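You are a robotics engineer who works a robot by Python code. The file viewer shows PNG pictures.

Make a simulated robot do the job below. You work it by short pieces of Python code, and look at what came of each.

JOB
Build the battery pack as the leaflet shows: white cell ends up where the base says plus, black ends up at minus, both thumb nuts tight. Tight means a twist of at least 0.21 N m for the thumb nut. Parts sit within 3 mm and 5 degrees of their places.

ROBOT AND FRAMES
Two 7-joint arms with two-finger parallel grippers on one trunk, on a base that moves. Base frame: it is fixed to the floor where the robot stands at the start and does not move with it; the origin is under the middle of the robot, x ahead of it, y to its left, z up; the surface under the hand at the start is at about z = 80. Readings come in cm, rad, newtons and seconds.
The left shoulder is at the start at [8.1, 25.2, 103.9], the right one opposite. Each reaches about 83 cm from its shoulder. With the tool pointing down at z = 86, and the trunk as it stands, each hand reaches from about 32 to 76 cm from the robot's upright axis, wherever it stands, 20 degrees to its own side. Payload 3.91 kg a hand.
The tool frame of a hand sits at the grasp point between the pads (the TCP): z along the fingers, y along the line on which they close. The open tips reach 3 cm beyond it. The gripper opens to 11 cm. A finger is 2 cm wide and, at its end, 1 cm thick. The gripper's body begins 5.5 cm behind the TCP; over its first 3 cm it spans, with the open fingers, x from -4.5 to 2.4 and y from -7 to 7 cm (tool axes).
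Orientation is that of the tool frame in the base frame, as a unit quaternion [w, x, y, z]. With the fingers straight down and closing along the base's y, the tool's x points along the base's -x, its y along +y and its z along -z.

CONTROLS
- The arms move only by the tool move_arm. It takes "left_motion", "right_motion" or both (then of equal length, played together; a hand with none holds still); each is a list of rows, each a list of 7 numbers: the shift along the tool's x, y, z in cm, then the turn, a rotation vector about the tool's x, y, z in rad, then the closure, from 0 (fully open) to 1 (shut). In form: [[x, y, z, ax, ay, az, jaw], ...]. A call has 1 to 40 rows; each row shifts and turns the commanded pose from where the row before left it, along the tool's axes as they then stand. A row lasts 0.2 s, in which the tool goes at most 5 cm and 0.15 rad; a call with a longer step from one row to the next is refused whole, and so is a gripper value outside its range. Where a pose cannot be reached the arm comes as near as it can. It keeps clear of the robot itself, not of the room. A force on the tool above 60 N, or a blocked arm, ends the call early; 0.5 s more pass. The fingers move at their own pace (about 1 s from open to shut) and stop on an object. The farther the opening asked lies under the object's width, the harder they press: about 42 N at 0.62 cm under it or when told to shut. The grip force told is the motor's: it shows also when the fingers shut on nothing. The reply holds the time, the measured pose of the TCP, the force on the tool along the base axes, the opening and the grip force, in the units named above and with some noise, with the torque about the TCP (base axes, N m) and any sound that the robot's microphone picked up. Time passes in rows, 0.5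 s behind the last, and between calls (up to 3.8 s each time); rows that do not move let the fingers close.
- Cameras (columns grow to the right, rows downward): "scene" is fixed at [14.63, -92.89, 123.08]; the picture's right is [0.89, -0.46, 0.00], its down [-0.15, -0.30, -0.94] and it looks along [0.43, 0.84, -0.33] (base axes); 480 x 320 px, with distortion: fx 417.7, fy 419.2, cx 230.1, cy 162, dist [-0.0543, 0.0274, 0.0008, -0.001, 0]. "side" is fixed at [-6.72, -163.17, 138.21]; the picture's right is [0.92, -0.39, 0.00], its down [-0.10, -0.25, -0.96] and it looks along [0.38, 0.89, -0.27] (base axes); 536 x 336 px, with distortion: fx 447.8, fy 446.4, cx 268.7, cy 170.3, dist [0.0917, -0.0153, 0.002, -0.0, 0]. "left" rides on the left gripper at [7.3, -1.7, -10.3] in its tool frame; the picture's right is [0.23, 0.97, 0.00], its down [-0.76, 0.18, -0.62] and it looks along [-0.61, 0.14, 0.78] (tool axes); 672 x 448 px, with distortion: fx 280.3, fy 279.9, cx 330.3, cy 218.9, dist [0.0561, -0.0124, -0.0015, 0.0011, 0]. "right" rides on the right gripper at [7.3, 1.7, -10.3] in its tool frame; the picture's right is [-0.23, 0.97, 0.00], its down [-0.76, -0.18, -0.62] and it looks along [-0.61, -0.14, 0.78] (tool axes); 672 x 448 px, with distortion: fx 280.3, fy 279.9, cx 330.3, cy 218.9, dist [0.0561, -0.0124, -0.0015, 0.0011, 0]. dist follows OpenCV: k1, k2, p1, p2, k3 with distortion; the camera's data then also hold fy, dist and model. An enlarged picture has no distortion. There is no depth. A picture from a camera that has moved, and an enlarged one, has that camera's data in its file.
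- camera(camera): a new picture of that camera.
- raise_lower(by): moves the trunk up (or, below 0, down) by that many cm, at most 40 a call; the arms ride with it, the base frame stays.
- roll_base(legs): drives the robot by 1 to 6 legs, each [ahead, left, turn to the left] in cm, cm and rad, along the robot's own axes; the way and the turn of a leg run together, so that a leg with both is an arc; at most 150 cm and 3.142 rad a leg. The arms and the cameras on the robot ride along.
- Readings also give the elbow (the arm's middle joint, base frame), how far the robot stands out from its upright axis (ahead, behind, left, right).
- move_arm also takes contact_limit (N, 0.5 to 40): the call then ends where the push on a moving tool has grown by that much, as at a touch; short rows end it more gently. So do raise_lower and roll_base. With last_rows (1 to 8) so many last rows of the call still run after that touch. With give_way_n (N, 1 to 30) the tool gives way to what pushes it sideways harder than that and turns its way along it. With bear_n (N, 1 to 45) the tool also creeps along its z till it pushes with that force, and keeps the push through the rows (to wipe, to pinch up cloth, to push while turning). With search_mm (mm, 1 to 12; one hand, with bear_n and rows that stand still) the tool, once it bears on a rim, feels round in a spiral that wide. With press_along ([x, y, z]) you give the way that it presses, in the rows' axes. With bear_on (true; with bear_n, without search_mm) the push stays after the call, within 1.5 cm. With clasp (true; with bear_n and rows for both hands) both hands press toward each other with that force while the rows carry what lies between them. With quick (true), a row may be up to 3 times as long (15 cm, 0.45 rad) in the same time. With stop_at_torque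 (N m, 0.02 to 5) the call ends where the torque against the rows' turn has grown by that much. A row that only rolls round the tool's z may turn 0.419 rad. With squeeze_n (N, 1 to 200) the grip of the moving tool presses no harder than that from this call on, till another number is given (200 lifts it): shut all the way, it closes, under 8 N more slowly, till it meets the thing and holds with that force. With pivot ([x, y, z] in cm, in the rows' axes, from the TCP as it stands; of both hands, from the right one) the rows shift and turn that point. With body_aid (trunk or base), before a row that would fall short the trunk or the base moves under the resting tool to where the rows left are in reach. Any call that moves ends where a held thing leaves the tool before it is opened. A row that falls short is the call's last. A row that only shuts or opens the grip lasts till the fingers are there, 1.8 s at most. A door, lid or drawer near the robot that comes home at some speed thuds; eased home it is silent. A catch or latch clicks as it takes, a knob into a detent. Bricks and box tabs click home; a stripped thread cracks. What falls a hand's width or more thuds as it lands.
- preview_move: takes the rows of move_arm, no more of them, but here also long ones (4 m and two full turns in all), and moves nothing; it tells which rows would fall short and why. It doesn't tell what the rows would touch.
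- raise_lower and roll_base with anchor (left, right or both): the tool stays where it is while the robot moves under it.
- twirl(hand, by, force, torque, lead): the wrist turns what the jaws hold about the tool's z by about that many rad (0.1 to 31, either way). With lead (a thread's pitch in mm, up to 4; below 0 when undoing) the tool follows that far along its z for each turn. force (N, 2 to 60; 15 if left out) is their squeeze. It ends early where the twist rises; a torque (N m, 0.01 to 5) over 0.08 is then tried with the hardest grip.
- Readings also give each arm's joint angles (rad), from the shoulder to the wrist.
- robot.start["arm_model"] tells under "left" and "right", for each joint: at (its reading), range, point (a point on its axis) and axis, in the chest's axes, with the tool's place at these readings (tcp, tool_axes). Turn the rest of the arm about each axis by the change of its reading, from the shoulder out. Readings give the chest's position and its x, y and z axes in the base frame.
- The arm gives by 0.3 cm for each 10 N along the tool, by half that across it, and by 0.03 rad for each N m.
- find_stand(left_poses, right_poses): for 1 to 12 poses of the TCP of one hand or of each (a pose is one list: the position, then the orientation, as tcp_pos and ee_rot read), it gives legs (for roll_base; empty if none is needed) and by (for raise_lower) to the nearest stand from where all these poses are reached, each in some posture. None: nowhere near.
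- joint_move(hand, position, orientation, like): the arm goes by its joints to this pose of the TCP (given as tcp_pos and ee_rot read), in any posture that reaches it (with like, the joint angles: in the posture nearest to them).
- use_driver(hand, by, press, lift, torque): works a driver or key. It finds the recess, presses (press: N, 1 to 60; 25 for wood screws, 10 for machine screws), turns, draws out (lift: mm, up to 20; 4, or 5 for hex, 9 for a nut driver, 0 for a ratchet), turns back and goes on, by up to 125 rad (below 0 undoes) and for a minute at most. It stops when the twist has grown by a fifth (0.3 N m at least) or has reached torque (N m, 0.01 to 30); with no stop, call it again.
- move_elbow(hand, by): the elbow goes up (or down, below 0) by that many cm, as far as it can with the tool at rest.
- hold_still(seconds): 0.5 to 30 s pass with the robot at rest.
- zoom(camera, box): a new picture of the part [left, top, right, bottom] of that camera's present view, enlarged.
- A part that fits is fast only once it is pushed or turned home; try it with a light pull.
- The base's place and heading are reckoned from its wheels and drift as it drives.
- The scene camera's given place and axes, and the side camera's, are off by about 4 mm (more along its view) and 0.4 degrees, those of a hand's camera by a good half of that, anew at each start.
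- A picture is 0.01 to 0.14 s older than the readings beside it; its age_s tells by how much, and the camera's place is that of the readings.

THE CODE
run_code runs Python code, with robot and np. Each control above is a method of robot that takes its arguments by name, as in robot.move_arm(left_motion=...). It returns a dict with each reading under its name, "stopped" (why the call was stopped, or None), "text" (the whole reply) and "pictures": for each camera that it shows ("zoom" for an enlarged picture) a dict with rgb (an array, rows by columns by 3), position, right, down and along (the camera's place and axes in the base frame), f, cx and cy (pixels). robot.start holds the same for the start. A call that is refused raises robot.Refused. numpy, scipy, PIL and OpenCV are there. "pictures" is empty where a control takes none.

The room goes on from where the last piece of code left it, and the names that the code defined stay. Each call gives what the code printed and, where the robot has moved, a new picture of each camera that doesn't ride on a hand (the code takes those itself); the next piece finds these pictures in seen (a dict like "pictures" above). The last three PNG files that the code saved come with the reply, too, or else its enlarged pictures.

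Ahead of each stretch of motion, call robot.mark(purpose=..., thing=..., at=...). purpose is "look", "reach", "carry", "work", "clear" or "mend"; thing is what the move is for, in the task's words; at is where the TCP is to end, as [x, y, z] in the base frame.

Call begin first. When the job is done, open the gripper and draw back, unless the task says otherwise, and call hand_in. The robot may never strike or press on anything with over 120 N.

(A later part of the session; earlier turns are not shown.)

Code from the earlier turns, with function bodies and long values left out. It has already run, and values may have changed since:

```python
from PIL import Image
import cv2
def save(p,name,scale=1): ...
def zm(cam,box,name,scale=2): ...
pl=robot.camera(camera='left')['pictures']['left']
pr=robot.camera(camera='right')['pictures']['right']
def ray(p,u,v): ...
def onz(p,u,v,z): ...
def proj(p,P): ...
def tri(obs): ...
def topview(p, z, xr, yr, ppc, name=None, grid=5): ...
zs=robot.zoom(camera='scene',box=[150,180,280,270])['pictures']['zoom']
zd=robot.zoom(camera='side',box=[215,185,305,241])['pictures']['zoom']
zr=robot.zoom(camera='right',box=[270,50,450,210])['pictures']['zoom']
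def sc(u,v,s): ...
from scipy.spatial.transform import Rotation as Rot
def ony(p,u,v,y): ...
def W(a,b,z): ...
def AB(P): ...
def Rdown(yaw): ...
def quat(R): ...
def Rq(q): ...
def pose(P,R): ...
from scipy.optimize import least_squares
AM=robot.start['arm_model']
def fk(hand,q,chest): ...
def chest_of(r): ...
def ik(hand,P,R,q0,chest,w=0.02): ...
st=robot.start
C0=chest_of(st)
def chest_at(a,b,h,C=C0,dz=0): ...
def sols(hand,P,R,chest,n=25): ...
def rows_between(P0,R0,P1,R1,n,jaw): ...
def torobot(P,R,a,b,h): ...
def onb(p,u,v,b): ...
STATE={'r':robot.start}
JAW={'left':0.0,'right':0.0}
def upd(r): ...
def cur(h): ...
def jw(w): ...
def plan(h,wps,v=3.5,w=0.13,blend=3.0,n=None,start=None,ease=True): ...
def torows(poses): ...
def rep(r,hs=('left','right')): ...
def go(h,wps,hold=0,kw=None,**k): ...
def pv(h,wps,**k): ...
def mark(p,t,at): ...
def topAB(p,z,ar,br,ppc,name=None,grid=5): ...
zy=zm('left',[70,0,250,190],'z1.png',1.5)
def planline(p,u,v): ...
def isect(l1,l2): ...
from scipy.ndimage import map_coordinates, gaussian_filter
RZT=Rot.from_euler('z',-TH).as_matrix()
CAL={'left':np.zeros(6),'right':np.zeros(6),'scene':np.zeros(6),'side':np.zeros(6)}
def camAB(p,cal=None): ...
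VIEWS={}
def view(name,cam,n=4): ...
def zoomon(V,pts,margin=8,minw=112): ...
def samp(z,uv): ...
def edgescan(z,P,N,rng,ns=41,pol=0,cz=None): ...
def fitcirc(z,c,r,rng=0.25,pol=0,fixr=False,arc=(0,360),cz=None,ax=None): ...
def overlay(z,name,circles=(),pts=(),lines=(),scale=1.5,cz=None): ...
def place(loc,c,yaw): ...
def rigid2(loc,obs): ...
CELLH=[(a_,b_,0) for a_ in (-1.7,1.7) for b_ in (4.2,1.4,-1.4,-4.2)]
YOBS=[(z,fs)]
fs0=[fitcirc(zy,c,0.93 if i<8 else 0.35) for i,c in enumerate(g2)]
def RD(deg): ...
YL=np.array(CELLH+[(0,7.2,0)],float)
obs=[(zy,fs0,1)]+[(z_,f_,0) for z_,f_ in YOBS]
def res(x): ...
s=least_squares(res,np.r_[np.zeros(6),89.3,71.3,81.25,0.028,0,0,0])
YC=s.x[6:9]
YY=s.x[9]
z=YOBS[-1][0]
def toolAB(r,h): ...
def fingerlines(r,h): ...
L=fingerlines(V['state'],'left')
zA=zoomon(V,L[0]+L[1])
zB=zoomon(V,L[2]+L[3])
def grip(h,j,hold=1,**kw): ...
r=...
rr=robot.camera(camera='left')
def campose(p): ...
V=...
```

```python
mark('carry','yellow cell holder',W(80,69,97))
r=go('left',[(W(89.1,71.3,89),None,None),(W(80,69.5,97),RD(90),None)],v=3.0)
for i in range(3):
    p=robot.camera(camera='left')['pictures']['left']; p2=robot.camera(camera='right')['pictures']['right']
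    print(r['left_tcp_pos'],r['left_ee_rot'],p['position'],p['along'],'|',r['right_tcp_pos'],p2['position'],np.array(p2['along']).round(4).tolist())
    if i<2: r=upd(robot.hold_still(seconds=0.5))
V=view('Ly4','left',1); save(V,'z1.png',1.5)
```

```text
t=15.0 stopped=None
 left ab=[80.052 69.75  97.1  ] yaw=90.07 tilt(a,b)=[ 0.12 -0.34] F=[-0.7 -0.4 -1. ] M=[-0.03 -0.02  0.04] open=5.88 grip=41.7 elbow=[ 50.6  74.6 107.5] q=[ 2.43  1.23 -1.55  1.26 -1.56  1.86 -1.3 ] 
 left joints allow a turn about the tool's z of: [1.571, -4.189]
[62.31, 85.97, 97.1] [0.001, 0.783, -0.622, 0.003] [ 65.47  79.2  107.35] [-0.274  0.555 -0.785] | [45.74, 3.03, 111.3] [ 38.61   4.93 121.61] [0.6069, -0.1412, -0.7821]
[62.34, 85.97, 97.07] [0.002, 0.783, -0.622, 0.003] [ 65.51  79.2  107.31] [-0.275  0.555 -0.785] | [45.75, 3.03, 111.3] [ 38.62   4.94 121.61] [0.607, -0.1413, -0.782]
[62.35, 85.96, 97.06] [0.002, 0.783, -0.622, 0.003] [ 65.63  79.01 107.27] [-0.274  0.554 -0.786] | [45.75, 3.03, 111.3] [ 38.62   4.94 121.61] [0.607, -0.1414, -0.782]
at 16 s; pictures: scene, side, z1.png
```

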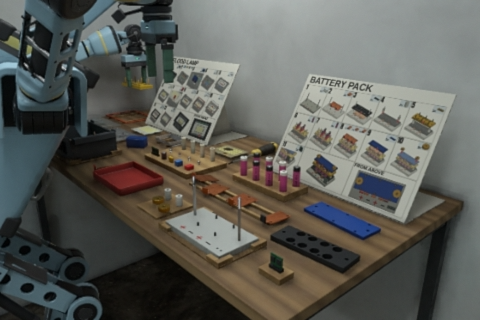

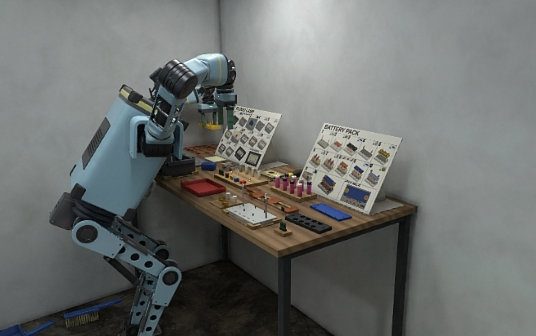

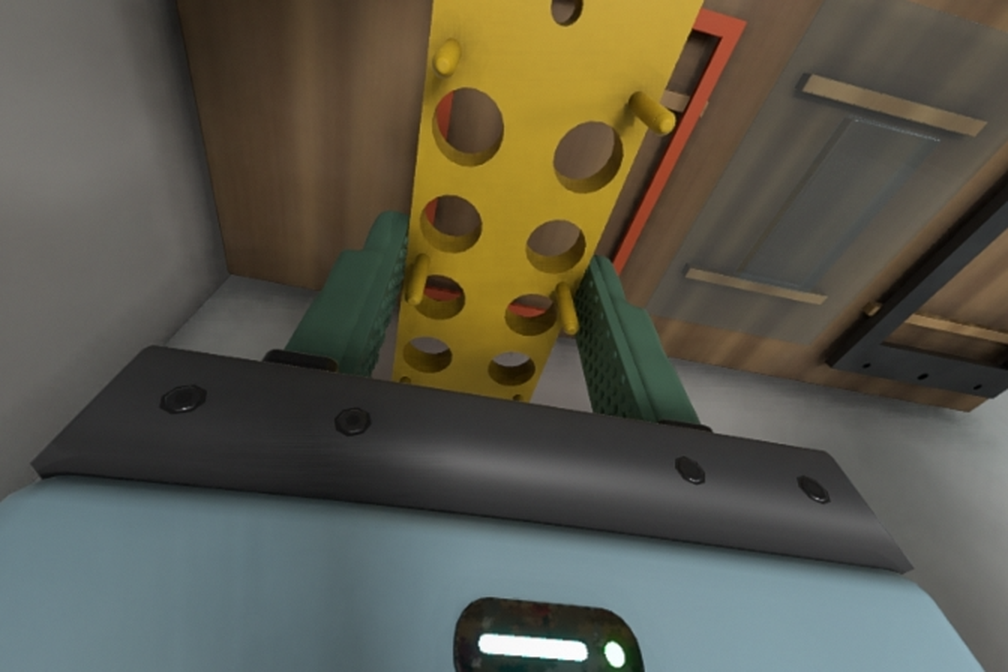

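```python
def evalpath(hand,q,ch,keys):
    lo,hi=np.array(AM[hand]['range']).T; p,r,_=fk(hand,q,ch); out=[]
    for nm,Pb,Rb in keys:
        rv=Rot.from_matrix(Rb@r.T).as_rotvec(); me=0
        for s in np.linspace(0.2,1,5):
            q,e=ik(hand,p+(Pb-p)*s,Rot.from_rotvec(rv*s).as_matrix()@r,q,ch); me=max(me,e)
        p,r=Pb,Rb; out.append((nm,q.round(2),round(me,2),round(float(np.minimum(q-lo,hi-q).min()),2),AB(fk(hand,q,ch)[2][3]).round(0)))
    return out
KR=[('bar1',W(50.1,-16.8,85),RD(99)),('pack',W(37.2,-30.2,86),RD(90)),('packhi',W(40.7,-33,96),RD(90)),('black',W(52,-50.5,83.3),RD(93)),('spL',W(42.5,-12.4,85),RD(90)),
('cellBL',W(71,-16,89),RD(0)),('cellBLhi',W(71,-16,96),RD(0)),('packc',W(39,-29,97),RD(0)),('tilt',W(53.4,-7.5,86),RD(78)),('lid',W(65,-45.8,83.3),RD(85)),('nut',W(37.7,-18,83.6),RD(0)),('board',W(39.4,-51.7,86),RD(90))]
KL=[('carry',W(50,15,100),RD(90)),('packhi',W(40.7,-33,96),RD(90)),('pack',W(40.7,-33,89),RD(90)),('red',W(34.5,19,84),RD(90))]
for (a0,b0,h) in [(7,-15,13),(5,-12,13),(6,-18,20)]:
    print(a0,b0,h); ch=chest_at(a0,b0,np.radians(h))
    for o in evalpath('right',np.array(STATE['r']['right_joint angles']),ch,KR): print('  R',o)
    for o in evalpath('left',np.array(STATE['r']['left_joint angles']),ch,KL): print('  L',o)
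```

```text
7 -15 13
  R ('bar1', array([-0.99,  2.56,  1.57,  2.12,  1.54, -1.35, -0.19]), np.float64(6.49), 0.01, array([ 45., -56., 104.]))
  R ('pack', array([-1.14,  2.43,  1.78,  2.5 ,  1.62, -1.74,  0.22]), np.float64(4.35), 0.01, array([ 42., -60., 100.]))
  R ('packhi', array([-1.03,  2.36,  2.06,  2.41,  1.91, -1.9 ,  0.1 ]), np.float64(0.87), 0.1, array([ 41., -62., 104.]))
  R ('black', array([-1.14,  1.9 ,  1.7 ,  2.06,  1.52, -1.58, -0.81]), np.float64(0.0), 0.01, array([ 29., -71., 102.]))
  R ('spL', array([-1.01,  2.56,  1.57,  2.3 ,  1.51, -1.26,  0.15]), np.float64(9.51), 0.01, array([ 45., -56., 103.]))
  R ('cellBL', array([-0.94,  2.56,  1.57,  1.67,  1.57, -1.18,  1.1 ]), np.float64(12.65), 0.01, array([ 45., -56., 105.]))
  R ('cellBLhi', array([-0.8 ,  2.56,  1.57,  1.66,  1.69, -1.23,  1.09]), np.float64(12.98), 0.01, array([ 44., -56., 109.]))
  R ('packc', array([-0.57,  2.43,  1.63,  2.4 ,  2.03, -1.56,  1.69]), np.float64(8.93), 0.11, array([ 40., -60., 115.]))
  R ('tilt', array([-1.  ,  2.56,  1.57,  2.08,  1.5 , -1.13,  0.14]), np.float64(13.72), 0.01, array([ 45., -56., 103.]))
  R ('lid', array([-0.98,  2.29,  1.52,  1.55,  1.57, -1.52, -0.78]), np.float64(8.5), 0.17, array([ 40., -63., 104.]))
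  R ('nut', array([-1.06,  2.56,  1.57,  2.43,  1.48, -1.39,  1.85]), np.float64(5.81), 0.01, array([ 45., -56., 102.]))
  R ('board', array([-1.14,  1.55,  1.77,  2.48,  1.61, -1.6 , -0.68]), np.float64(1.76), 0.01, array([ 18., -74., 104.]))
  L ('carry', array([ 2.49,  1.1 , -1.48,  2.06, -1.24,  1.84, -0.56]), np.float64(0.0), 0.17, array([ 32.,  38., 110.]))
  L ('packhi', array([ 2.52, -0.29, -1.53,  1.49, -1.22,  1.54,  0.21]), np.float64(0.0), 0.11, array([ 44.,  -2., 115.]))
  L ('pack', array([ 2.42, -0.3 , -1.65,  1.54, -1.31,  1.42,  0.24]), np.float64(0.0), 0.1, array([ 45.,  -3., 112.]))
  L ('red', array([ 2.96,  1.6 , -2.41,  2.5 , -1.5 ,  1.59, -0.66]), np.float64(3.95), 0.01, array([ 18.,  43., 103.]))
5 -12 13
  R ('bar1', array([-0.99,  2.56,  1.57,  2.05,  1.55, -1.41, -0.26]), np.float64(4.57), 0.01, array([ 43., -53., 104.]))
  R ('pack', array([-1.14,  2.29,  1.78,  2.5 ,  1.61, -1.71,  0.07]), np.float64(2.33), 0.01, array([ 37., -60., 101.]))
  R ('packhi', array([-0.99,  2.23,  2.  ,  2.37,  1.89, -1.87, -0.06]), np.float64(0.21), 0.14, array([ 36., -62., 105.]))
  R ('black', array([-1.14,  1.89,  1.71,  1.95,  1.52, -1.58, -0.92]), np.float64(0.0), 0.01, array([ 27., -68., 102.]))
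  R ('spL', array([-1.  ,  2.56,  1.57,  2.26,  1.53, -1.33,  0.11]), np.float64(7.26), 0.01, array([ 43., -53., 103.]))
  R ('cellBL', array([-0.93,  2.56,  1.57,  1.6 ,  1.57, -1.21,  1.02]), np.float64(11.68), 0.01, array([ 43., -53., 105.]))
  R ('cellBLhi', array([-0.81,  2.56,  1.57,  1.59,  1.68, -1.26,  1.01]), np.float64(12.04), 0.01, array([ 42., -53., 109.]))
  R ('packc', array([-0.6 ,  2.32,  1.64,  2.38,  2.  , -1.62,  1.57]), np.float64(7.81), 0.14, array([ 36., -60., 113.]))
  R ('tilt', array([-0.99,  2.56,  1.57,  2.02,  1.52, -1.18,  0.09]), np.float64(11.81), 0.01, array([ 43., -53., 104.]))
  R ('lid', array([-0.99,  2.3 ,  1.54,  1.43,  1.57, -1.53, -0.9 ]), np.float64(6.81), 0.16, array([ 38., -60., 104.]))
  R ('nut', array([-1.04,  2.56,  1.57,  2.39,  1.5 , -1.47,  1.81]), np.float64(3.42), 0.01, array([ 43., -53., 102.]))
  R ('board', array([-1.14,  1.53,  1.76,  2.37,  1.6 , -1.59, -0.81]), np.float64(0.36), 0.01, array([ 15., -71., 104.]))
  L ('carry', array([ 2.48,  0.99, -1.48,  2.  , -1.26,  1.82, -0.52]), np.float64(0.0), 0.19, array([ 33.,  39., 111.]))
  L ('packhi', array([ 2.5 , -0.38, -1.53,  1.29, -1.24,  1.57,  0.11]), np.float64(0.0), 0.02, array([ 41.,  -2., 114.]))
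  L ('pack', array([ 2.39, -0.39, -1.65,  1.35, -1.32,  1.46,  0.14]), np.float64(0.0), 0.01, array([ 42.,  -2., 111.]))
  L ('red', array([ 2.96,  1.35, -2.47,  2.5 , -1.47,  1.4 , -0.51]), np.float64(2.83), 0.01, array([ 21.,  45., 109.]))
6 -18 20
  R ('bar1', array([-0.99,  2.56,  1.57,  2.09,  1.55, -1.41, -0.1 ]), np.float64(4.86), 0.01, array([ 48., -54., 104.]))
  R ('pack', array([-1.14,  2.42,  1.78,  2.5 ,  1.65, -1.74,  0.33]), np.float64(2.89), 0.01, array([ 46., -59., 100.]))
  R ('packhi', array([-1.06,  2.33,  2.12,  2.45,  1.93, -1.92,  0.24]), np.float64(1.62), 0.06, array([ 45., -61., 103.]))
  R ('black', array([-1.14,  1.77,  1.69,  2.15,  1.53, -1.56, -0.72]), np.float64(0.0), 0.01, array([ 31., -73., 103.]))
  R ('spL', array([-1.01,  2.56,  1.57,  2.27,  1.52, -1.29,  0.24]), np.float64(8.37), 0.01, array([ 48., -54., 103.]))
  R ('cellBL', array([-0.93,  2.56,  1.57,  1.6 ,  1.59, -1.27,  1.14]), np.float64(9.97), 0.01, array([ 48., -54., 106.]))
  R ('cellBLhi', array([-0.8 ,  2.56,  1.57,  1.58,  1.69, -1.32,  1.13]), np.float64(10.36), 0.01, array([ 48., -54., 109.]))
  R ('packc', array([-0.58,  2.39,  1.65,  2.43,  2.04, -1.57,  1.82]), np.float64(6.53), 0.08, array([ 44., -59., 115.]))
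  R ('tilt', array([-0.99,  2.56,  1.57,  2.03,  1.52, -1.18,  0.21]), np.float64(11.9), 0.01, array([ 48., -54., 104.]))
  R ('lid', array([-1.  ,  2.16,  1.54,  1.65,  1.56, -1.53, -0.69]), np.float64(6.52), 0.15, array([ 41., -65., 104.]))
  R ('nut', array([-1.05,  2.56,  1.57,  2.42,  1.49, -1.41,  1.96]), np.float64(5.09), 0.01, array([ 48., -54., 102.]))
  R ('board', array([-1.14,  1.45,  1.77,  2.5 ,  1.66, -1.59, -0.63]), np.float64(3.04), 0.01, array([ 20., -75., 105.]))
  L ('carry', array([ 2.46,  0.95, -1.49,  1.9 , -1.29,  1.82, -0.71]), np.float64(0.0), 0.19, array([ 29.,  36., 111.]))
  L ('packhi', array([ 2.51, -0.33, -1.51,  1.46, -1.23,  1.55,  0.11]), np.float64(0.0), 0.07, array([ 41.,  -2., 115.]))
  L ('pack', array([ 2.41, -0.34, -1.63,  1.52, -1.32,  1.44,  0.14]), np.float64(0.0), 0.06, array([ 42.,  -2., 111.]))
  L ('red', array([ 2.96,  1.43, -2.45,  2.5 , -1.57,  1.44, -0.67]), np.float64(0.99), 0.01, array([ 13.,  41., 107.]))
at 16 s; pictures: none, as the robot has not moved
```

```python
ch=chest_at(6,-20,np.radians(18))
for q in sorted(sols('right',W(50,-20,97),RD(99),ch,30),key=lambda q:q[0]): print(q,AB(fk('right',q,ch)[2][3]))
for j4 in (0.035,0.2,0.4,0.6,2.3,2.5):
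    q=np.array([2.3,0.5,-1.5,j4,0,0,0]); pts=fk('left',q,C0)[2]; print(j4,np.linalg.norm(pts[5]-pts[1]))
```

```text
[ 2.095  0.275 -1.127  1.856  1.635 -1.997 -0.06 ] [ 49.739 -48.044 103.117]
[ 2.095  0.275 -1.127  1.856  1.635 -1.997 -0.06 ] [ 49.739 -48.044 103.117]
[ 2.512  0.36  -1.599  1.856 -1.225  1.571  2.992] [ 47.417 -50.726 114.973]
[ 2.512  0.36  -1.599  1.856 -1.225  1.571  2.992] [ 47.417 -50.726 114.973]
[ 2.557  0.358 -1.65   1.856  1.947 -1.529 -0.165] [ 46.958 -50.71  116.185]
[ 2.645  0.347 -1.75   1.856  2.011 -1.446 -0.201] [ 45.936 -50.485 118.551]
[ 2.682  0.34  -1.792  1.856 -1.102  1.412  2.923] [ 45.469 -50.313 119.517]
[ 2.957  0.234 -2.106  1.856 -0.843  1.159  2.745] [ 40.961 -47.583 126.45 ]
[ 2.957  0.234 -2.106  1.856 -0.843  1.159  2.745] [ 40.961 -47.583 126.45 ]
0.035 64.09194332603536
0.2 64.27708380584379
0.4 63.91631857166313
0.6 62.917935564838935
2.3 31.709991074872114
2.5 25.992779328080985
at 16 s; pictures: none, as the robot has not moved
```

```python
def margin(hand,P,R,ch,q0):
    lo,hi=np.array(AM[hand]['range']).T; hi=hi.copy(); lo=lo.copy(); lo[3]=0.4
    def f(q):
        p,r,_=fk(hand,q,ch); m=np.minimum(q-lo,hi-q)
        return np.r_[5*(p-P),100*Rot.from_matrix(r@R.T).as_rotvec(),np.maximum(0,0.4-m),0.01*(q-q0)]
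    s=least_squares(f,q0,max_nfev=25); q=s.x
    return min(np.minimum(q-lo,hi-q).min(),0.4) if np.linalg.norm(s.fun[:6])<0.3 else -1,q
KR=[('tab',W(37.2,-36,86),RD(90)),('cellBLhi',W(68.5,-15.5,96),RD(0)),('tilt',W(53.4,-7.5,86),RD(78)),('spL',W(42.5,-12.4,85),RD(90)),('board',W(39.4,-51.7,86),RD(90)),('bplace',W(35.4,-39,86),RD(90)),('black',W(52,-50.5,83.3),RD(93))]
KL=[('packhi',W(40.7,-33,96),RD(90)),('pack',W(40.7,-33,89),RD(90)),('red',W(36,19,84),RD(90))]
qR=np.array([2.45,0.36,-1.6,1.85,1.9,-1.55,-0.16]); qL=np.array([2.45,0.3,-1.55,1.6,-1.3,1.5,0])
for a0 in (3,6,9):
  for b0 in (-10,-15,-20):
    for h in (8,18):
        ch=chest_at(a0,b0,np.radians(h))
        print(a0,b0,h,[round(float(margin('right',P,R,ch,qR)[0]),2) for n,P,R in KR],[round(float(margin('left',P,R,ch,qL)[0]),2) for n,P,R in KL])
```

```text
3 -10 8 [0.09, 0.04, 0.4, 0.4, 0.3, 0.03, 0.4] [0.06, 0.06, -0.09]
3 -10 18 [-0.06, 0.4, 0.4, 0.39, 0.19, -0.11, 0.4] [-0.17, -0.17, 0.05]
3 -15 8 [0.1, -1.0, 0.26, 0.4, 0.23, 0.03, 0.4] [0.22, 0.22, -0.04]
3 -15 18 [-0.06, 0.4, 0.4, 0.4, 0.1, -0.12, 0.4] [0.01, 0.01, 0.09]
3 -20 8 [0.15, -1.0, 0.09, 0.32, 0.18, 0.06, 0.4] [0.37, 0.37, 0.05]
3 -20 18 [-0.01, 0.16, 0.37, 0.4, 0.04, -0.1, 0.4] [0.17, 0.17, 0.15]
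6 -10 8 [-0.02, 0.36, 0.4, 0.4, 0.21, -0.07, 0.4] [0.06, 0.05, -0.18]
6 -10 18 [-0.16, 0.4, 0.4, 0.3, 0.1, -0.21, 0.4] [-0.16, -0.16, -0.05]
6 -15 8 [-0.0, 0.19, 0.29, 0.4, 0.13, -0.07, 0.4] [0.21, 0.21, -0.13]
6 -15 18 [-0.15, 0.4, 0.4, 0.4, 0.01, -0.22, 0.4] [0.02, 0.01, -0.01]
6 -20 8 [0.05, -1.0, 0.13, 0.32, 0.08, -0.04, 0.4] [0.36, 0.35, -1.59]
6 -20 18 [-0.11, 0.4, 0.39, 0.4, -0.05, -0.2, 0.37] [0.17, 0.16, 0.06]
9 -10 8 [-0.12, 0.4, 0.4, 0.38, 0.12, -0.17, 0.4] [0.04, 0.04, -0.28]
9 -10 18 [-0.26, 0.4, 0.4, 0.22, 0.02, -0.3, 0.38] [-0.15, -0.16, -0.15]
9 -15 8 [-0.1, 0.31, 0.31, 0.4, 0.03, -0.17, 0.4] [0.19, 0.18, -1.42]
9 -15 18 [-0.25, 0.4, 0.4, 0.35, -0.08, -0.32, 0.31] [0.01, -0.0, -0.11]
9 -20 8 [-0.05, 0.12, 0.16, 0.31, -0.02, -0.14, 0.4] [0.34, 0.33, -1.51]
9 -20 18 [-0.2, 0.4, 0.39, 0.4, -0.15, -0.29, 0.26] [0.16, 0.15, -0.03]
at 16 s; pictures: none, as the robot has not moved
```

```python
KK=[('tabL',W(37.2,-30.2,86),RD(90)),('tabR',W(37.2,-36,86),RD(90)),('topR',W(37.2,-37.6,95),RD(90)),('rodR',W(40.7,-40.3,96),RD(0)),('bplace',W(35.4,-39.5,86),RD(90)),('bar1',W(50.1,-16.8,85),RD(99)),('tilt',W(53.4,-7.5,86),RD(78)),('spL',W(42.5,-12.4,85),RD(90)),('nut',W(37.7,-18,83.6),RD(0)),('cBL',W(68.5,-15.5,95),RD(0)),('cBR',W(68.5,-29.2,95),RD(0)),('board',W(39.4,-51.7,86),RD(90)),('black',W(52,-50.5,83.3),RD(93)),('lid',W(65,-45.8,83.3),RD(85)),('red',W(34.5,19,84),RD(90))]
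print([k[0] for k in KK])
for (a0,b0,h) in [(0,-20,13),(1,-24,13),(1,-24,20),(3,-26,13),(3,-26,6),(2,-30,13),(2,-28,20)]:
    ch=chest_at(a0,b0,np.radians(h)); print(a0,b0,h)
    for hand,q0 in (('right',qR),('left',qL)):
        o=[]
        for n,P,R in KK:
            m,q=margin(hand,P,R,ch,q0); lo,hi=np.array(AM[hand]['range']).T; lo[3]=0.4
            o.append('%5.2f/%d'%(m,np.minimum(q-lo,hi-q).argmin()+1))
        print('  ',hand[0],' '.join(o))
```

```text
['tabL', 'tabR', 'topR', 'rodR', 'bplace', 'bar1', 'tilt', 'spL', 'nut', 'cBL', 'cBR', 'board', 'black', 'lid', 'red']
0 -20 13
   r  0.25/4  0.16/4  0.21/4  0.32/4  0.07/4  0.40/2  0.19/2  0.40/2  0.40/4 -1.00/4  0.17/4  0.21/4  0.40/6  0.40/6 -1.00/2
   l  0.35/2  0.18/2  0.13/2  0.03/2  0.06/2  0.40/6  0.40/6  0.40/4  0.40/4 -1.00/4 -1.00/4 -1.00/2 -1.00/2 -1.00/2  0.14/4
1 -24 13
   r  0.29/4  0.18/4  0.22/4  0.31/4  0.08/4  0.40/2  0.05/2  0.31/2  0.40/2 -1.00/4  0.14/4  0.16/4  0.40/6  0.40/6 -1.00/2
   l  0.40/2  0.29/2  0.25/2  0.17/2  0.18/2  0.40/6  0.40/6  0.36/4  0.30/4  0.29/4 -1.00/4 -0.24/2 -1.00/2 -1.00/4  0.18/4
1 -24 20
   r  0.18/4  0.07/4  0.11/4  0.20/4 -0.03/4  0.40/2  0.27/2  0.40/2  0.40/4 -1.00/4  0.40/6  0.06/4  0.40/4  0.40/6 -1.00/2
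   l  0.33/2  0.16/2  0.11/2  0.02/2  0.05/2  0.40/6  0.40/6  0.40/4  0.40/4 -1.00/4 -1.00/4 -0.46/2 -1.00/2 -1.00/2  0.26/4
3 -26 13
   r  0.27/4  0.16/4  0.19/4  0.27/4  0.04/4  0.37/2  0.01/2  0.25/2  0.38/2 -1.00/4  0.31/4  0.09/4  0.40/4  0.40/6 -1.00/2
   l  0.40/4  0.34/2  0.30/2  0.23/2  0.22/2  0.40/6  0.40/6  0.27/4  0.20/4  0.40/6 -1.00/4 -0.15/2 -0.32/2 -1.00/4  0.17/4
3 -26 6
   r  0.39/4  0.27/4  0.30/4  0.38/4  0.15/4  0.19/2 -0.26/2  0.10/2  0.26/2 -1.00/4 -1.00/4  0.20/4  0.40/6  0.40/6 -1.00/2
   l  0.38/4  0.40/2  0.40/2  0.38/2  0.35/2  0.40/4  0.40/4  0.15/4  0.09/4  0.40/6  0.39/4  0.02/2 -0.00/2 -1.00/4 -1.76/4
2 -30 13
   r  0.40/4  0.26/4  0.29/4  0.36/4  0.14/4  0.23/2 -1.00/2  0.12/2  0.27/2 -1.00/4 -1.00/4  0.13/4  0.40/6  0.40/6 -1.00/2
   l  0.40/4  0.40/2  0.40/2  0.36/2  0.35/2  0.40/6  0.40/6  0.26/4  0.17/4  0.40/6  0.03/4 -0.01/2 -0.07/2 -1.00/4  0.30/4
2 -28 20
   r  0.24/4  0.11/4  0.14/4  0.22/4 -0.01/4  0.40/2  0.13/2  0.34/2  0.40/2 -1.00/4  0.40/6  0.02/4  0.40/4  0.40/6 -1.00/2
   l  0.40/2  0.27/2  0.24/2  0.15/2  0.16/2  0.40/6  0.40/6  0.40/4  0.31/4  0.09/4 -1.00/4 -0.24/2 -1.00/2 -1.00/2  0.31/4
at 16 s; pictures: none, as the robot has not moved
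```

```python
x,y,hd=STATE['r']['robot x, y, heading']; p0=np.array([x,y,0]); p1=p0+W(-6,-5,0); p2=W(2.5,-24,0); turn=np.radians(14)-hd
l1=Rot.from_euler('z',-hd).apply(p1-p0); l2=Rot.from_euler('z',-hd-turn/2).apply(p2-p1)/np.sinc(turn/2/np.pi)
print(l1,l2,turn)
mark('carry','yellow cell holder',W(52.7,34.4,97))
r=upd(robot.roll_base(legs=[[float(l1[0]),float(l1[1]),0],[float(l2[0]),float(l2[1]),float(turn)]])); rep(r); print(r['robot x, y, heading'],AB(list(r['robot x, y, heading'][:2])+[0]),r['stands out'])
V=view('R0','right',1); save(V,'z1.png',1.5)
V=view('L0','left',1); save(V,'z2.png',1.5)
```

```text
[-4.715 -6.226  0.   ] [ -4.086 -45.031   0.   ] 0.24534609527920614
t=21.1 stopped=None
 left ab=[52.79  34.438 97.05 ] yaw=103.66 tilt(a,b)=[0.16 0.  ] F=[ 0.1 -0.3 -0.9] M=[ 0.01 -0.    0.02] open=5.88 grip=41.6 elbow=[ 23.3  32.1 107.3] q=[ 2.43  1.23 -1.55  1.27 -1.57  1.85 -1.3 ]
 right ab=[ 37.205 -48.626 111.24 ] yaw=0.67 tilt(a,b)=[0.01 0.11] F=[ 0.  -1.2 -0.3] M=[0.   0.01 0.  ] open=11.01 grip=0.0 elbow=[ 15.8 -70.4 128.2] q=[ 0.49  2.36  0.7   2.08  2.5  -1.56  0.84] 
 
[7.6, -21.84, 0.24] [  2.492 -22.99    0.   ] [57.3, 31.6, 63.2, 55.3]
at 21 s; pictures: scene, side, z1.png, z2.png
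```

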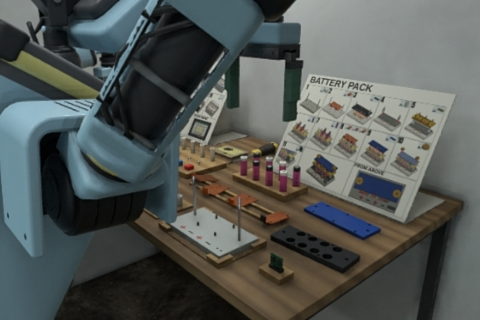

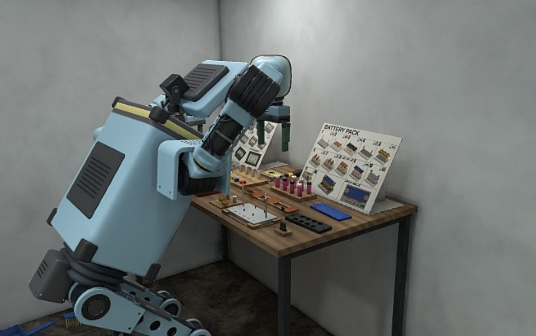

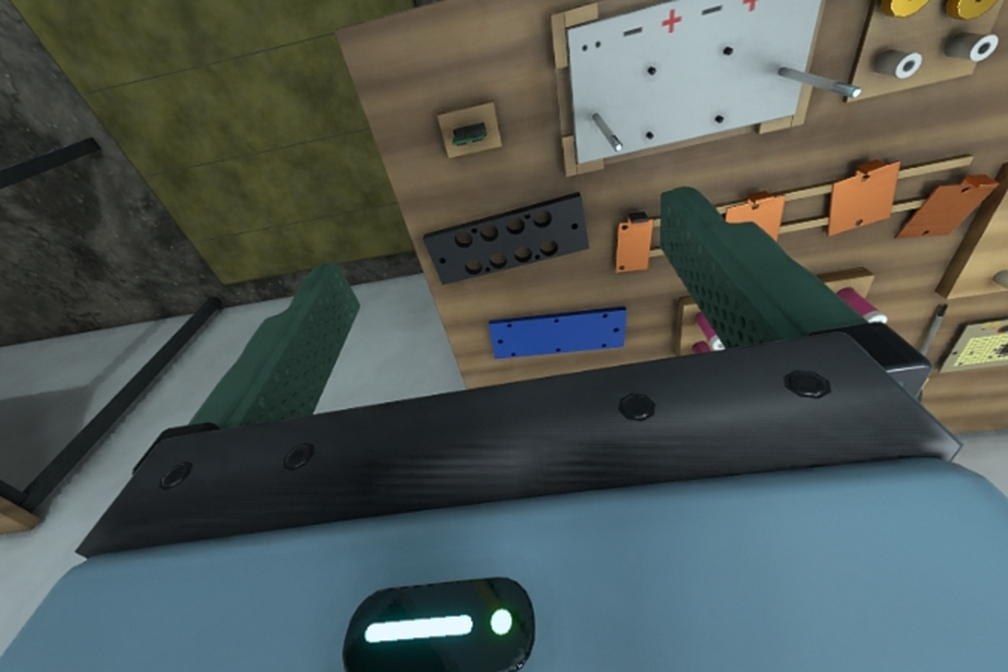

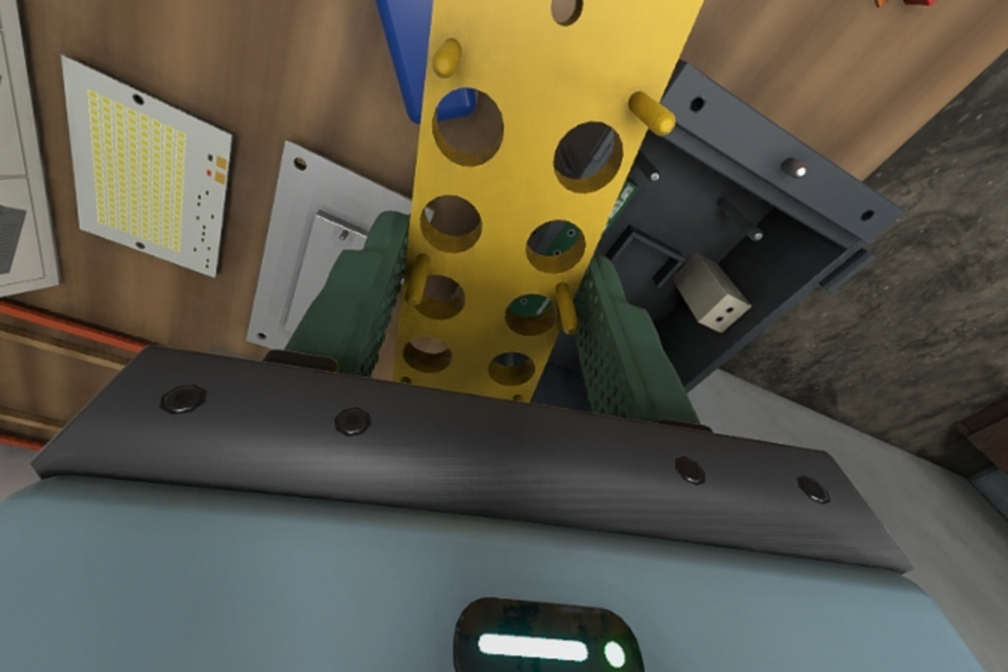

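```python
V=VIEWS['R0']
zb=zoomon(V,[(33,-42,81.6),(44,-42,81.6),(44,-24,81.6),(35,-24,81.6),(40.7,-26,90.7)]); save(zb,'z1.png',1.5)
zk=zoomon(V,[(48,-60,81),(56,-60,81),(56,-41,81),(48,-41,81)]); save(zk,'z2.png',1.5)
zl=zoomon(V,[(61,-55,81),(69,-55,81),(69,-37,81),(61,-37,81)]); save(zl,'z3.png',1.5)
```

```text
at 21 s; pictures: z1.png, z2.png, z3.png
```

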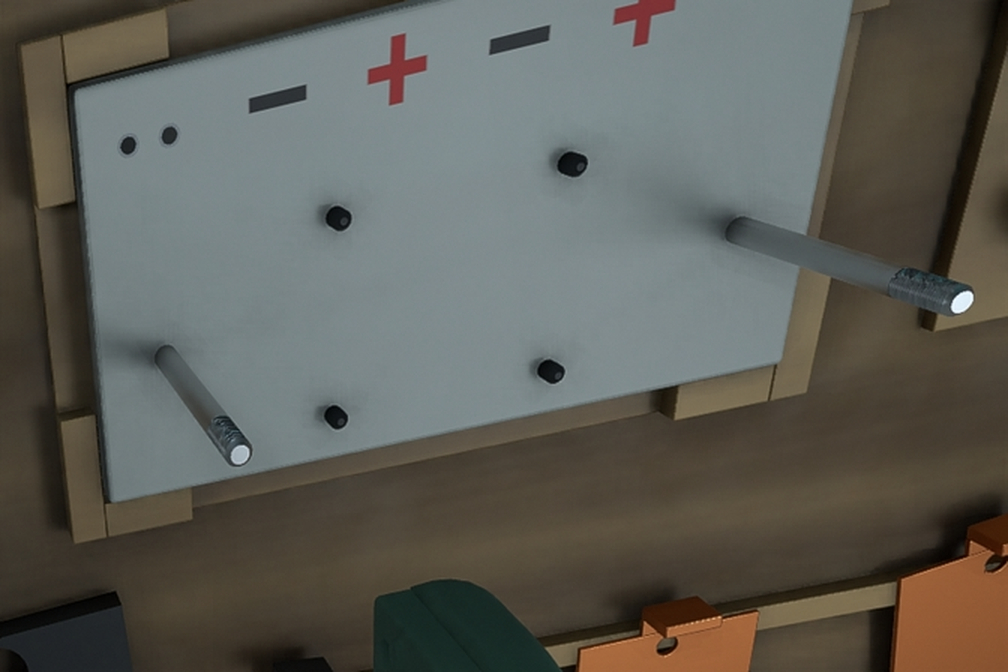

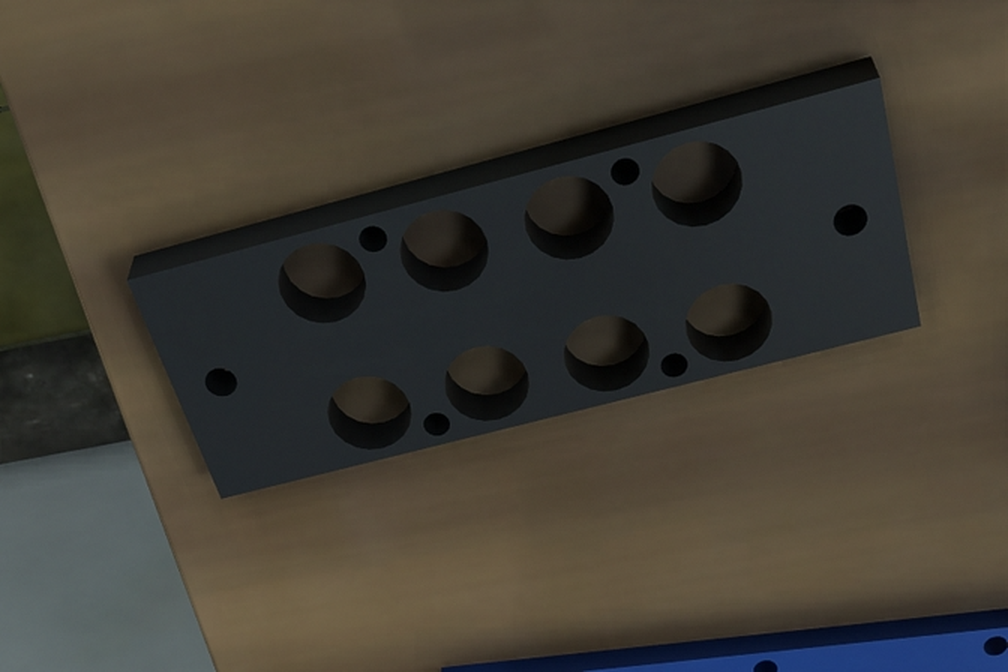

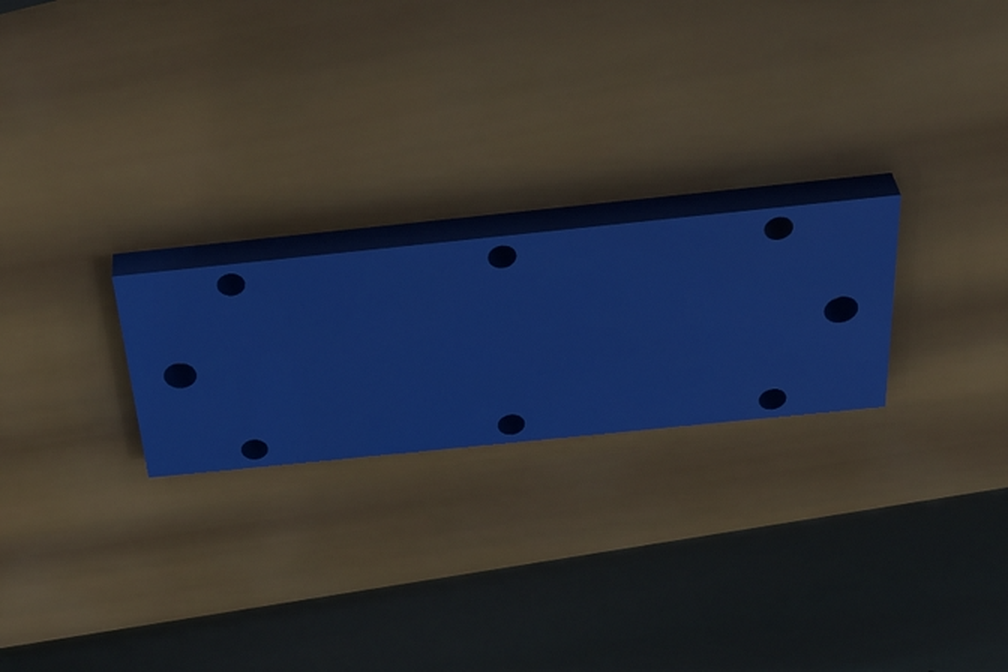

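```python
for z_,c_ in ((zr,'right'),(zs,'scene'),(zd,'side')): z_['cam']=c_
BO={'zb':(zb,1.5,{'m1':(520,40),'p2':(397.5,69.5),'m2':(277.5,99),'h1':(169.5,135),'h2':(128,145),'rL':(962,301),'rR':(239.5,454),'FL':(580.5,167),'FR':(342.5,222.5),'BL':(557,375),'BR':(339.5,421.5)}),
'zr':(zr,1.5,{'p1':(581,238),'m1':(501,276),'p2':(423,313),'m2':(348.5,348),'h1':(284,385),'h2':(259,397),'rL':(785,462),'rR':(331,641)}),
'zs':(zs,2,{'p1':(251,334),'m1':(308,370),'p2':(367,408),'m2':(430,447.5),'h1':(497,484),'h2':(521,499.5),'rR':(652,123.5),'FL':(359,297),'FR':(479.5,369),'BL':(489.5,248),'BR':(612.5,314)}),
'zd':(zd,2,{'p1':(245,313),'m1':(294,340),'p2':(346,367),'m2':(399,395.5),'h1':(455,421),'h2':(475,432),'rR':(605,94),'FL':(348,282),'FR':(452.5,336),'BL':(480,250),'BR':(586,302)})}
def bmodel(g):
    am,hr,pa,pb,hp,ah,b1,b2=g
    return {'p1':(am,4.2,0),'m1':(am,1.4,0),'p2':(am,-1.4,0),'m2':(am,-4.2,0),'h1':(ah,b1,0),'h2':(ah,b2,0),'rL':(0,7.2,hr),'rR':(0,-7.2,hr),'FL':(-pa,pb,hp),'FR':(-pa,-pb,hp),'BL':(pa,pb,hp),'BR':(pa,-pb,hp)}
def xf(P,x): return np.array(P,float)@Rot.from_rotvec(x[3:6]).as_matrix().T+x[:3]
def res(x):
    M=bmodel(x[:8]); out=[]
    for i,(z_,s_,o) in enumerate(BO.values()):
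        pz=x[8+6*i:14+6*i]; uv=proj(camAB(z_),xf([M[k] for k in o],pz))
        out+=list((uv-np.array([sc(*v,s_) for v in o.values()])).ravel()/0.4)+list(pz[3:5]/0.007)
    return np.array(out)
s=least_squares(res,np.r_[-5.2,9,2.4,2.8,0.8,-5,-6.8,-7.8,np.tile([40.7,-33,81.8,0,0,0],4)]); print(s.x[:8],np.std(s.fun)); print(np.sqrt(np.diag(np.linalg.inv(s.jac.T@s.jac)))[:8]); print(s.x[8:].reshape(4,6))
czb=camAB(zb); pz=s.x[8:14]; Rb=Rot.from_rotvec(pz[3:]).as_matrix()
def toloc(cz,u,v,pz,h=0):
    o,d=ray(cz,u,v); R=Rot.from_rotvec(pz[3:6]).as_matrix(); o=R.T@(o-pz[:3]); d=R.T@d; return o+d*(h-o[2])/d[2]
for uv in [(75,92),(113,501),(780,362),(249,100),(305,85.5),(307,99.5),(249.5,113.5),(368,70),(426.5,56),(427,69),(392,36),(405.5,33),(402,102),(389,105)]: print(uv,toloc(czb,*sc(*uv,1.5),pz))
```

```text
[-5.189  8.839  2.379  2.805  0.748 -4.98  -6.787 -7.791] 0.5536117475852357
[0.013 0.031 0.007 0.007 0.016 0.016 0.014 0.014]
[[ 40.278 -33.06   82.075  -0.      0.     -0.009]
 [ 40.695 -33.068  81.953   0.001   0.001  -0.006]
 [ 39.878 -34.28   82.674  -0.007  -0.006  -0.001]
 [ 39.932 -34.074  81.741  -0.006  -0.003  -0.003]]
(75, 92) [-6.316 -8.946  0.   ]
(113, 501) [ 3.488 -8.868  0.   ]
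(780, 362) [3.495 8.905 0.   ]
(249, 100) [-5.301 -4.862  0.   ]
(305, 85.5) [-5.319 -3.542 -0.   ]
(307, 99.5) [-5.026 -3.495  0.   ]
(249.5, 113.5) [-5.024 -4.857  0.   ]
(368, 70) [-5.323 -2.074  0.   ]
(426.5, 56) [-5.319 -0.726  0.   ]
(427, 69) [-5.057 -0.7    0.   ]
(392, 36) [-5.88  -1.541  0.   ]
(405.5, 33) [-5.874 -1.233  0.   ]
(402, 102) [-4.508 -1.254  0.   ]
(389, 105) [-4.51  -1.558  0.   ]
at 21 s; pictures: none, as the robot has not moved
```

```python
def seg(p0,p1,step=0.12,trim=0.06):
    p0=np.array(p0,float);p1=np.array(p1,float);L=np.linalg.norm(p1-p0);d=(p1-p0)/L
    n=max(1,int((L-2*trim)/step)); t=trim+(np.arange(n)+0.5)/n*(L-2*trim)
    return np.c_[p0+t[:,None]*d,np.tile(d,(n,1)),np.zeros(n)]
def poly(pts,**k): return np.vstack([seg(a,b,**k) for a,b in zip(pts,pts[1:]+pts[:1])])
def circ(c,r,n=20):
    t=np.linspace(0,2*np.pi,n,endpoint=False); return np.c_[np.array(c)+r*np.c_[np.cos(t),np.sin(t),0*t],-np.sin(t),np.cos(t),0*t,0*t]
def cyl(x,y,z0,z1,r,step=0.2):
    a=seg((x,y,z0),(x,y,z1),step,0); b=a.copy(); a[:,6]=r; b[:,6]=-r; return np.vstack([a,b])
def rect(a0,a1,b0,b1,z,**k): return poly([(a0,b0,z),(a1,b0,z),(a1,b1,z),(a0,b1,z)],**k)
def plus(a,b):
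    L,w=0.685,0.14; P=[(L,w),(w,w),(w,L),(-w,L),(-w,w),(-L,w),(-L,-w),(-w,-w),(-w,-L),(w,-L),(w,-w),(L,-w)]
    return poly([(a+x,b+y,0) for x,y in P],step=0.1,trim=0.07)
AMK=-5.18
M_marks=np.vstack([plus(AMK,4.2),plus(AMK,-1.4)]+[rect(AMK-.14,AMK+.14,b-.685,b+.685,0,step=0.1,trim=0.07) for b in (1.4,-4.2)]+[circ((-4.98,b,0),0.19,12) for b in (-6.8,-7.8)])
def M_rods(z0=0.3): return np.vstack([cyl(0,b,z0,6.7,0.3) for b in (7.2,-7.2)]+[cyl(0,b,7.0,8.6,0.285) for b in (7.2,-7.2)])
M_pins=np.vstack([cyl(a,b,0.08,0.52,0.24,0.06) for a in (2.38,-2.38) for b in (2.8,-2.8)])
M_base=np.vstack([M_marks,M_rods(),M_pins])
# origins of plates: middle of the top face
M_cellh=np.vstack([circ(c,0.945,36) for c in CELLH]); M_rodh=np.vstack([circ((0,b,0),0.345) for b in (7.2,-7.2)])
M_black=np.vstack([M_cellh,M_rodh]+[circ((a,b,0),0.29) for a in (2.38,-2.38) for b in (2.8,-2.8)])
M_yel=np.vstack([M_cellh,M_rodh])
LIDP=[(a,b,0) for a in (2.38,-2.38) for b in (5.9,0,-5.9)]
def M_lid(): return np.vstack([M_rodh]+[circ(c,0.29) for c in LIDP]+[rect(-2.93,2.93,-8.25,8.25,0,step=0.3)])
def M_bar(b0=-2.6,b1=2.6,hb=0.0,tab=(-3.76,-3.43,0.75,1.4),tb=0.0):
    return np.vstack([seg((-2.88,b0,0),(2.88,b0,0)),seg((-2.88,b1,0),(2.88,b1,0)),seg((2.88,b0,0),(2.88,b1,0)),seg((-2.88,b0,0),(-2.88,min(tb-0.8,b1),0)) if tb-0.8-b0>0.3 else np.zeros((0,7)),seg((-2.88,tb+0.8,0),(-2.88,b1,0)) if b1-tb-0.8>0.3 else np.zeros((0,7)),
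        circ((2.38,hb,0),0.29,24),circ((-2.38,hb,0),0.29,24),rect(tab[0],tab[1],tb-tab[2],tb+tab[2],tab[3],step=0.08)])
def mount(h):
    s_=1 if h=='right' else -1; az=np.radians(13.1)*s_; t=np.radians(38.55)
    al=np.array([-np.sin(t)*np.cos(az),-np.sin(t)*np.sin(az),np.cos(t)]); ri=np.array([-np.sin(az),np.cos(az),0]); dn=np.cross(al,ri)
    return np.array([7.27,1.69*s_,-10.28]),np.array([ri,dn,al]).T
def tool_of(z):
    c=camAB(z,np.zeros(6)); R=np.array([c['right'],c['down'],c['along']]).T; mp,mR=mount(z['cam']); Rt=R@mR.T
    return c['position']-Rt@mp,Rt
def gripboxes(z,w):
    P,R=tool_of(z); m=0.15; B=[(P,R,np.array([-5,-7.2,-20]),np.array([2.5,7.2,-5.4]))]
    for s_ in (-1,1):
        for z0,z1,t in ((0.8,3+m,1.0),(-5.5,0.9,1.5)):
            y=sorted([s_*(w/2-0.05),s_*(w/2+t+m)]); B.append((P,R,np.array([-1-m,y[0],z0]),np.array([1+m,y[1],z1])))
    return B
def box(pz,lo,hi): return (np.array(pz[:3]),Rot.from_rotvec(pz[3:6]).as_matrix(),np.array(lo,float),np.array(hi,float))
def hidden(o,P,boxes):
    H=np.zeros(len(P),bool)
    for c,R,lo,hi in boxes:
        a=(o-c)@R; d=(P-o)@R; d[np.abs(d)<1e-9]=1e-9; t0=(lo-a)/d; t1=(hi-a)/d
        tn=np.minimum(t0,t1).max(1); tf=np.maximum(t0,t1).min(1); H|=(tn<tf)&(tn<0.995)&(tf>0)
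    return H
def mpts(M,x,cz):
    R=Rot.from_rotvec(x[3:6]).as_matrix(); P=M[:,:3]@R.T+x[:3]; T=M[:,3:6]@R.T
    n=np.cross(T,P-cz['position']); n/=np.linalg.norm(n,axis=1)[:,None]+1e-12
    return P+n*M[:,6:7],T
def efit(zs_,M,x0,sig=(1,1,1,.01,.01,.1),boxes=(),steps=(0.35,0.2,0.1,0.05,0.035),name=None,prior=None,verbose=True,czs=None):
    if isinstance(zs_,dict): zs_=[zs_]
    czs=czs or [camAB(z) for z in zs_]; x=np.array(x0,float); xp=np.array(x0 if prior is None else prior,float); sig=np.array(sig,float)
    for rg in steps:
        D=[]
        for z,cz in zip(zs_,czs):
            P,T=mpts(M,x,cz); uv=proj(cz,P); t2=proj(cz,P+0.01*T)-uv; n2=np.c_[-t2[:,1],t2[:,0]]; n2/=np.linalg.norm(n2,axis=1)[:,None]+1e-12
            dep=(P-cz['position'])@cz['along']; ppc=cz['f']/dep; Hh,Ww=z['rgb'].shape[:2]
            ok=(uv[:,0]>3)&(uv[:,0]<Ww-4)&(uv[:,1]>3)&(uv[:,1]<Hh-4)&(dep>1)&~hidden(cz['position'],P,boxes)
            if ok.sum()==0: D.append(None); continue
            idx=np.where(ok)[0]; rp=np.maximum(rg*ppc[idx],2.5); ns=int(max(21,2*rp.max()*1.5))|1; t=np.linspace(-1,1,ns)
            I=np.sqrt(np.maximum(samp(z,uv[idx,None,:]+(rp[:,None]*t)[...,None]*n2[idx,None,:]),0)+4)
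            g=np.nan_to_num(np.linalg.norm(np.gradient(I,axis=1),axis=2))/(rp[:,None]*(t[1]-t[0])); g=gaussian_filter(g,(0,0.8))
            gw=np.sqrt(g)*np.exp(-0.5*(t/1.0)**2); pk=np.zeros_like(g,bool); pk[:,1:-1]=(g[:,1:-1]>=g[:,:-2])&(g[:,1:-1]>=g[:,2:])
            k=np.clip((gw*pk).argmax(1),1,ns-2); i=np.arange(len(idx)); a,b,c=g[i,k-1],g[i,k],g[i,k+1]
            off=(t[k]+np.clip(0.5*(a-c)/np.minimum(a-2*b+c,-1e-9),-1,1)*(t[1]-t[0]))*rp; good=pk[i,k]&(b>0.06)
            idx=idx[good]; D.append((idx,uv[idx]+off[good,None]*n2[idx],n2[idx],ppc[idx],np.minimum(b[good]/0.3,1)**0.5))
        def rs(x):
            return np.concatenate([((proj(cz,mpts(M[d[0]],x,cz)[0])-d[1])*d[2]).sum(1)/d[3] for d,cz in zip(D,czs) if d and len(d[0])]+[np.zeros(0)])
        wt=np.concatenate([d[4] for d in D if d and len(d[0])]+[np.zeros(0)])
        for fs in (max(rg*0.4,0.015),max(rg*0.15,0.012)):
            def f(x):
                e=rs(x); return np.r_[wt*np.sign(e)*fs*np.sqrt(np.log1p((e/fs)**2))/0.035,(x-xp)/sig]
            s=least_squares(f,x,x_scale=np.minimum(sig,[1,1,1,.1,.1,.1])); x=s.x
    e=rs(x); sd=np.sqrt(np.diag(np.linalg.inv(s.jac.T@s.jac)))
    if verbose: print('fit pos',x[:3],'rot',np.degrees(x[3:]).round(2),'n',len(e),'inl',int((np.abs(e)<0.02).sum()),'sd',sd[:3].round(3),np.degrees(sd[3:]).round(2))
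    if name: draw(zs_[0],[(M,x,boxes)],name,cz=czs[0])
    return x
def draw(z,items,name,scale=1.5,cz=None):
    cz=cz or camAB(z); im=cv2.resize(np.asarray(z['rgb']).astype(np.uint8),None,fx=scale,fy=scale,interpolation=cv2.INTER_CUBIC); im=(255*(im/255.)**0.8).astype(np.uint8)
    for j,(M,x,bx) in enumerate(items):
        P,_=mpts(M,np.array(x,float),cz); P=P[~hidden(cz['position'],P,bx)&((P-cz['position'])@cz['along']>1)]
        for q in np.clip(proj(cz,P),-2000,2000): cv2.circle(im,tuple(int(round(((v+0.5)*scale-0.5)*16)) for v in q),13,[(0,255,0),(0,255,255),(255,255,0),(255,0,255)][j%4],-1,cv2.LINE_AA,4)
    Image.fromarray(im).save(name)
V=VIEWS['R0']; gb=gripboxes(V,11)
XB=efit(zb,M_base,[40.28,-33.06,82.07,0,0,-0.009],boxes=gb,name='z1.png',steps=(0.1,0.05,0.035))
cz=camAB(zk); P1,P2=onz(cz,*sc(850,220,1.5),81.5),onz(cz,*sc(221,382,1.5),81.5); print(P1,P2,np.linalg.norm(P1-P2))
XK=efit(zk,M_black,np.r_[(P1+P2)/2,0,0,np.arctan2(-(P1-P2)[0],(P1-P2)[1])],boxes=gb,name='z2.png')
cz=camAB(zl); P1,P2=onz(cz,*sc(841,309,1.5),81.1),onz(cz,*sc(180,375,1.5),81.1); print(P1,P2,np.linalg.norm(P1-P2))
XL=np.r_[(P1+P2)/2,0,0,np.arctan2(-(P1-P2)[0],(P1-P2)[1])]
for uv in [(778,228),(502,257),(231,285),(772,399),(511,424),(254,449),(900,195),(113,276),(149,477),(885,406)]: print(toloc(cz,*sc(*uv,1.5),XL))
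```

```text
fit pos [ 40.275 -33.042  81.992] rot [ 0.14  0.1  -0.47] n 345 inl 278 sd [0.009 0.014 0.048] [0.17 0.14 0.04]
[ 50.02  -42.819  81.5  ] [ 50.922 -57.096  81.5  ] 14.306193439832981
fit pos [ 50.569 -49.987  81.291] rot [ 0.25 -0.37  3.76] n 408 inl 390 sd [0.017 0.004 0.034] [0.18 0.2  0.08]
[ 65.    -39.144  81.1  ] [ 63.784 -53.42   81.1  ] 14.328345624997779
[-2.38   5.752  0.   ]
[-2.363 -0.013  0.   ]
[-2.358 -5.778  0.   ]
[2.399 5.767 0.   ]
[ 2.388 -0.     0.   ]
[ 2.389 -5.776  0.   ]
[-2.917  8.235  0.   ]
[-2.926 -8.24   0.   ]
[ 2.931 -8.236  0.   ]
[2.933 8.265 0.   ]
at 21 s; pictures: z1.png, z2.png
```

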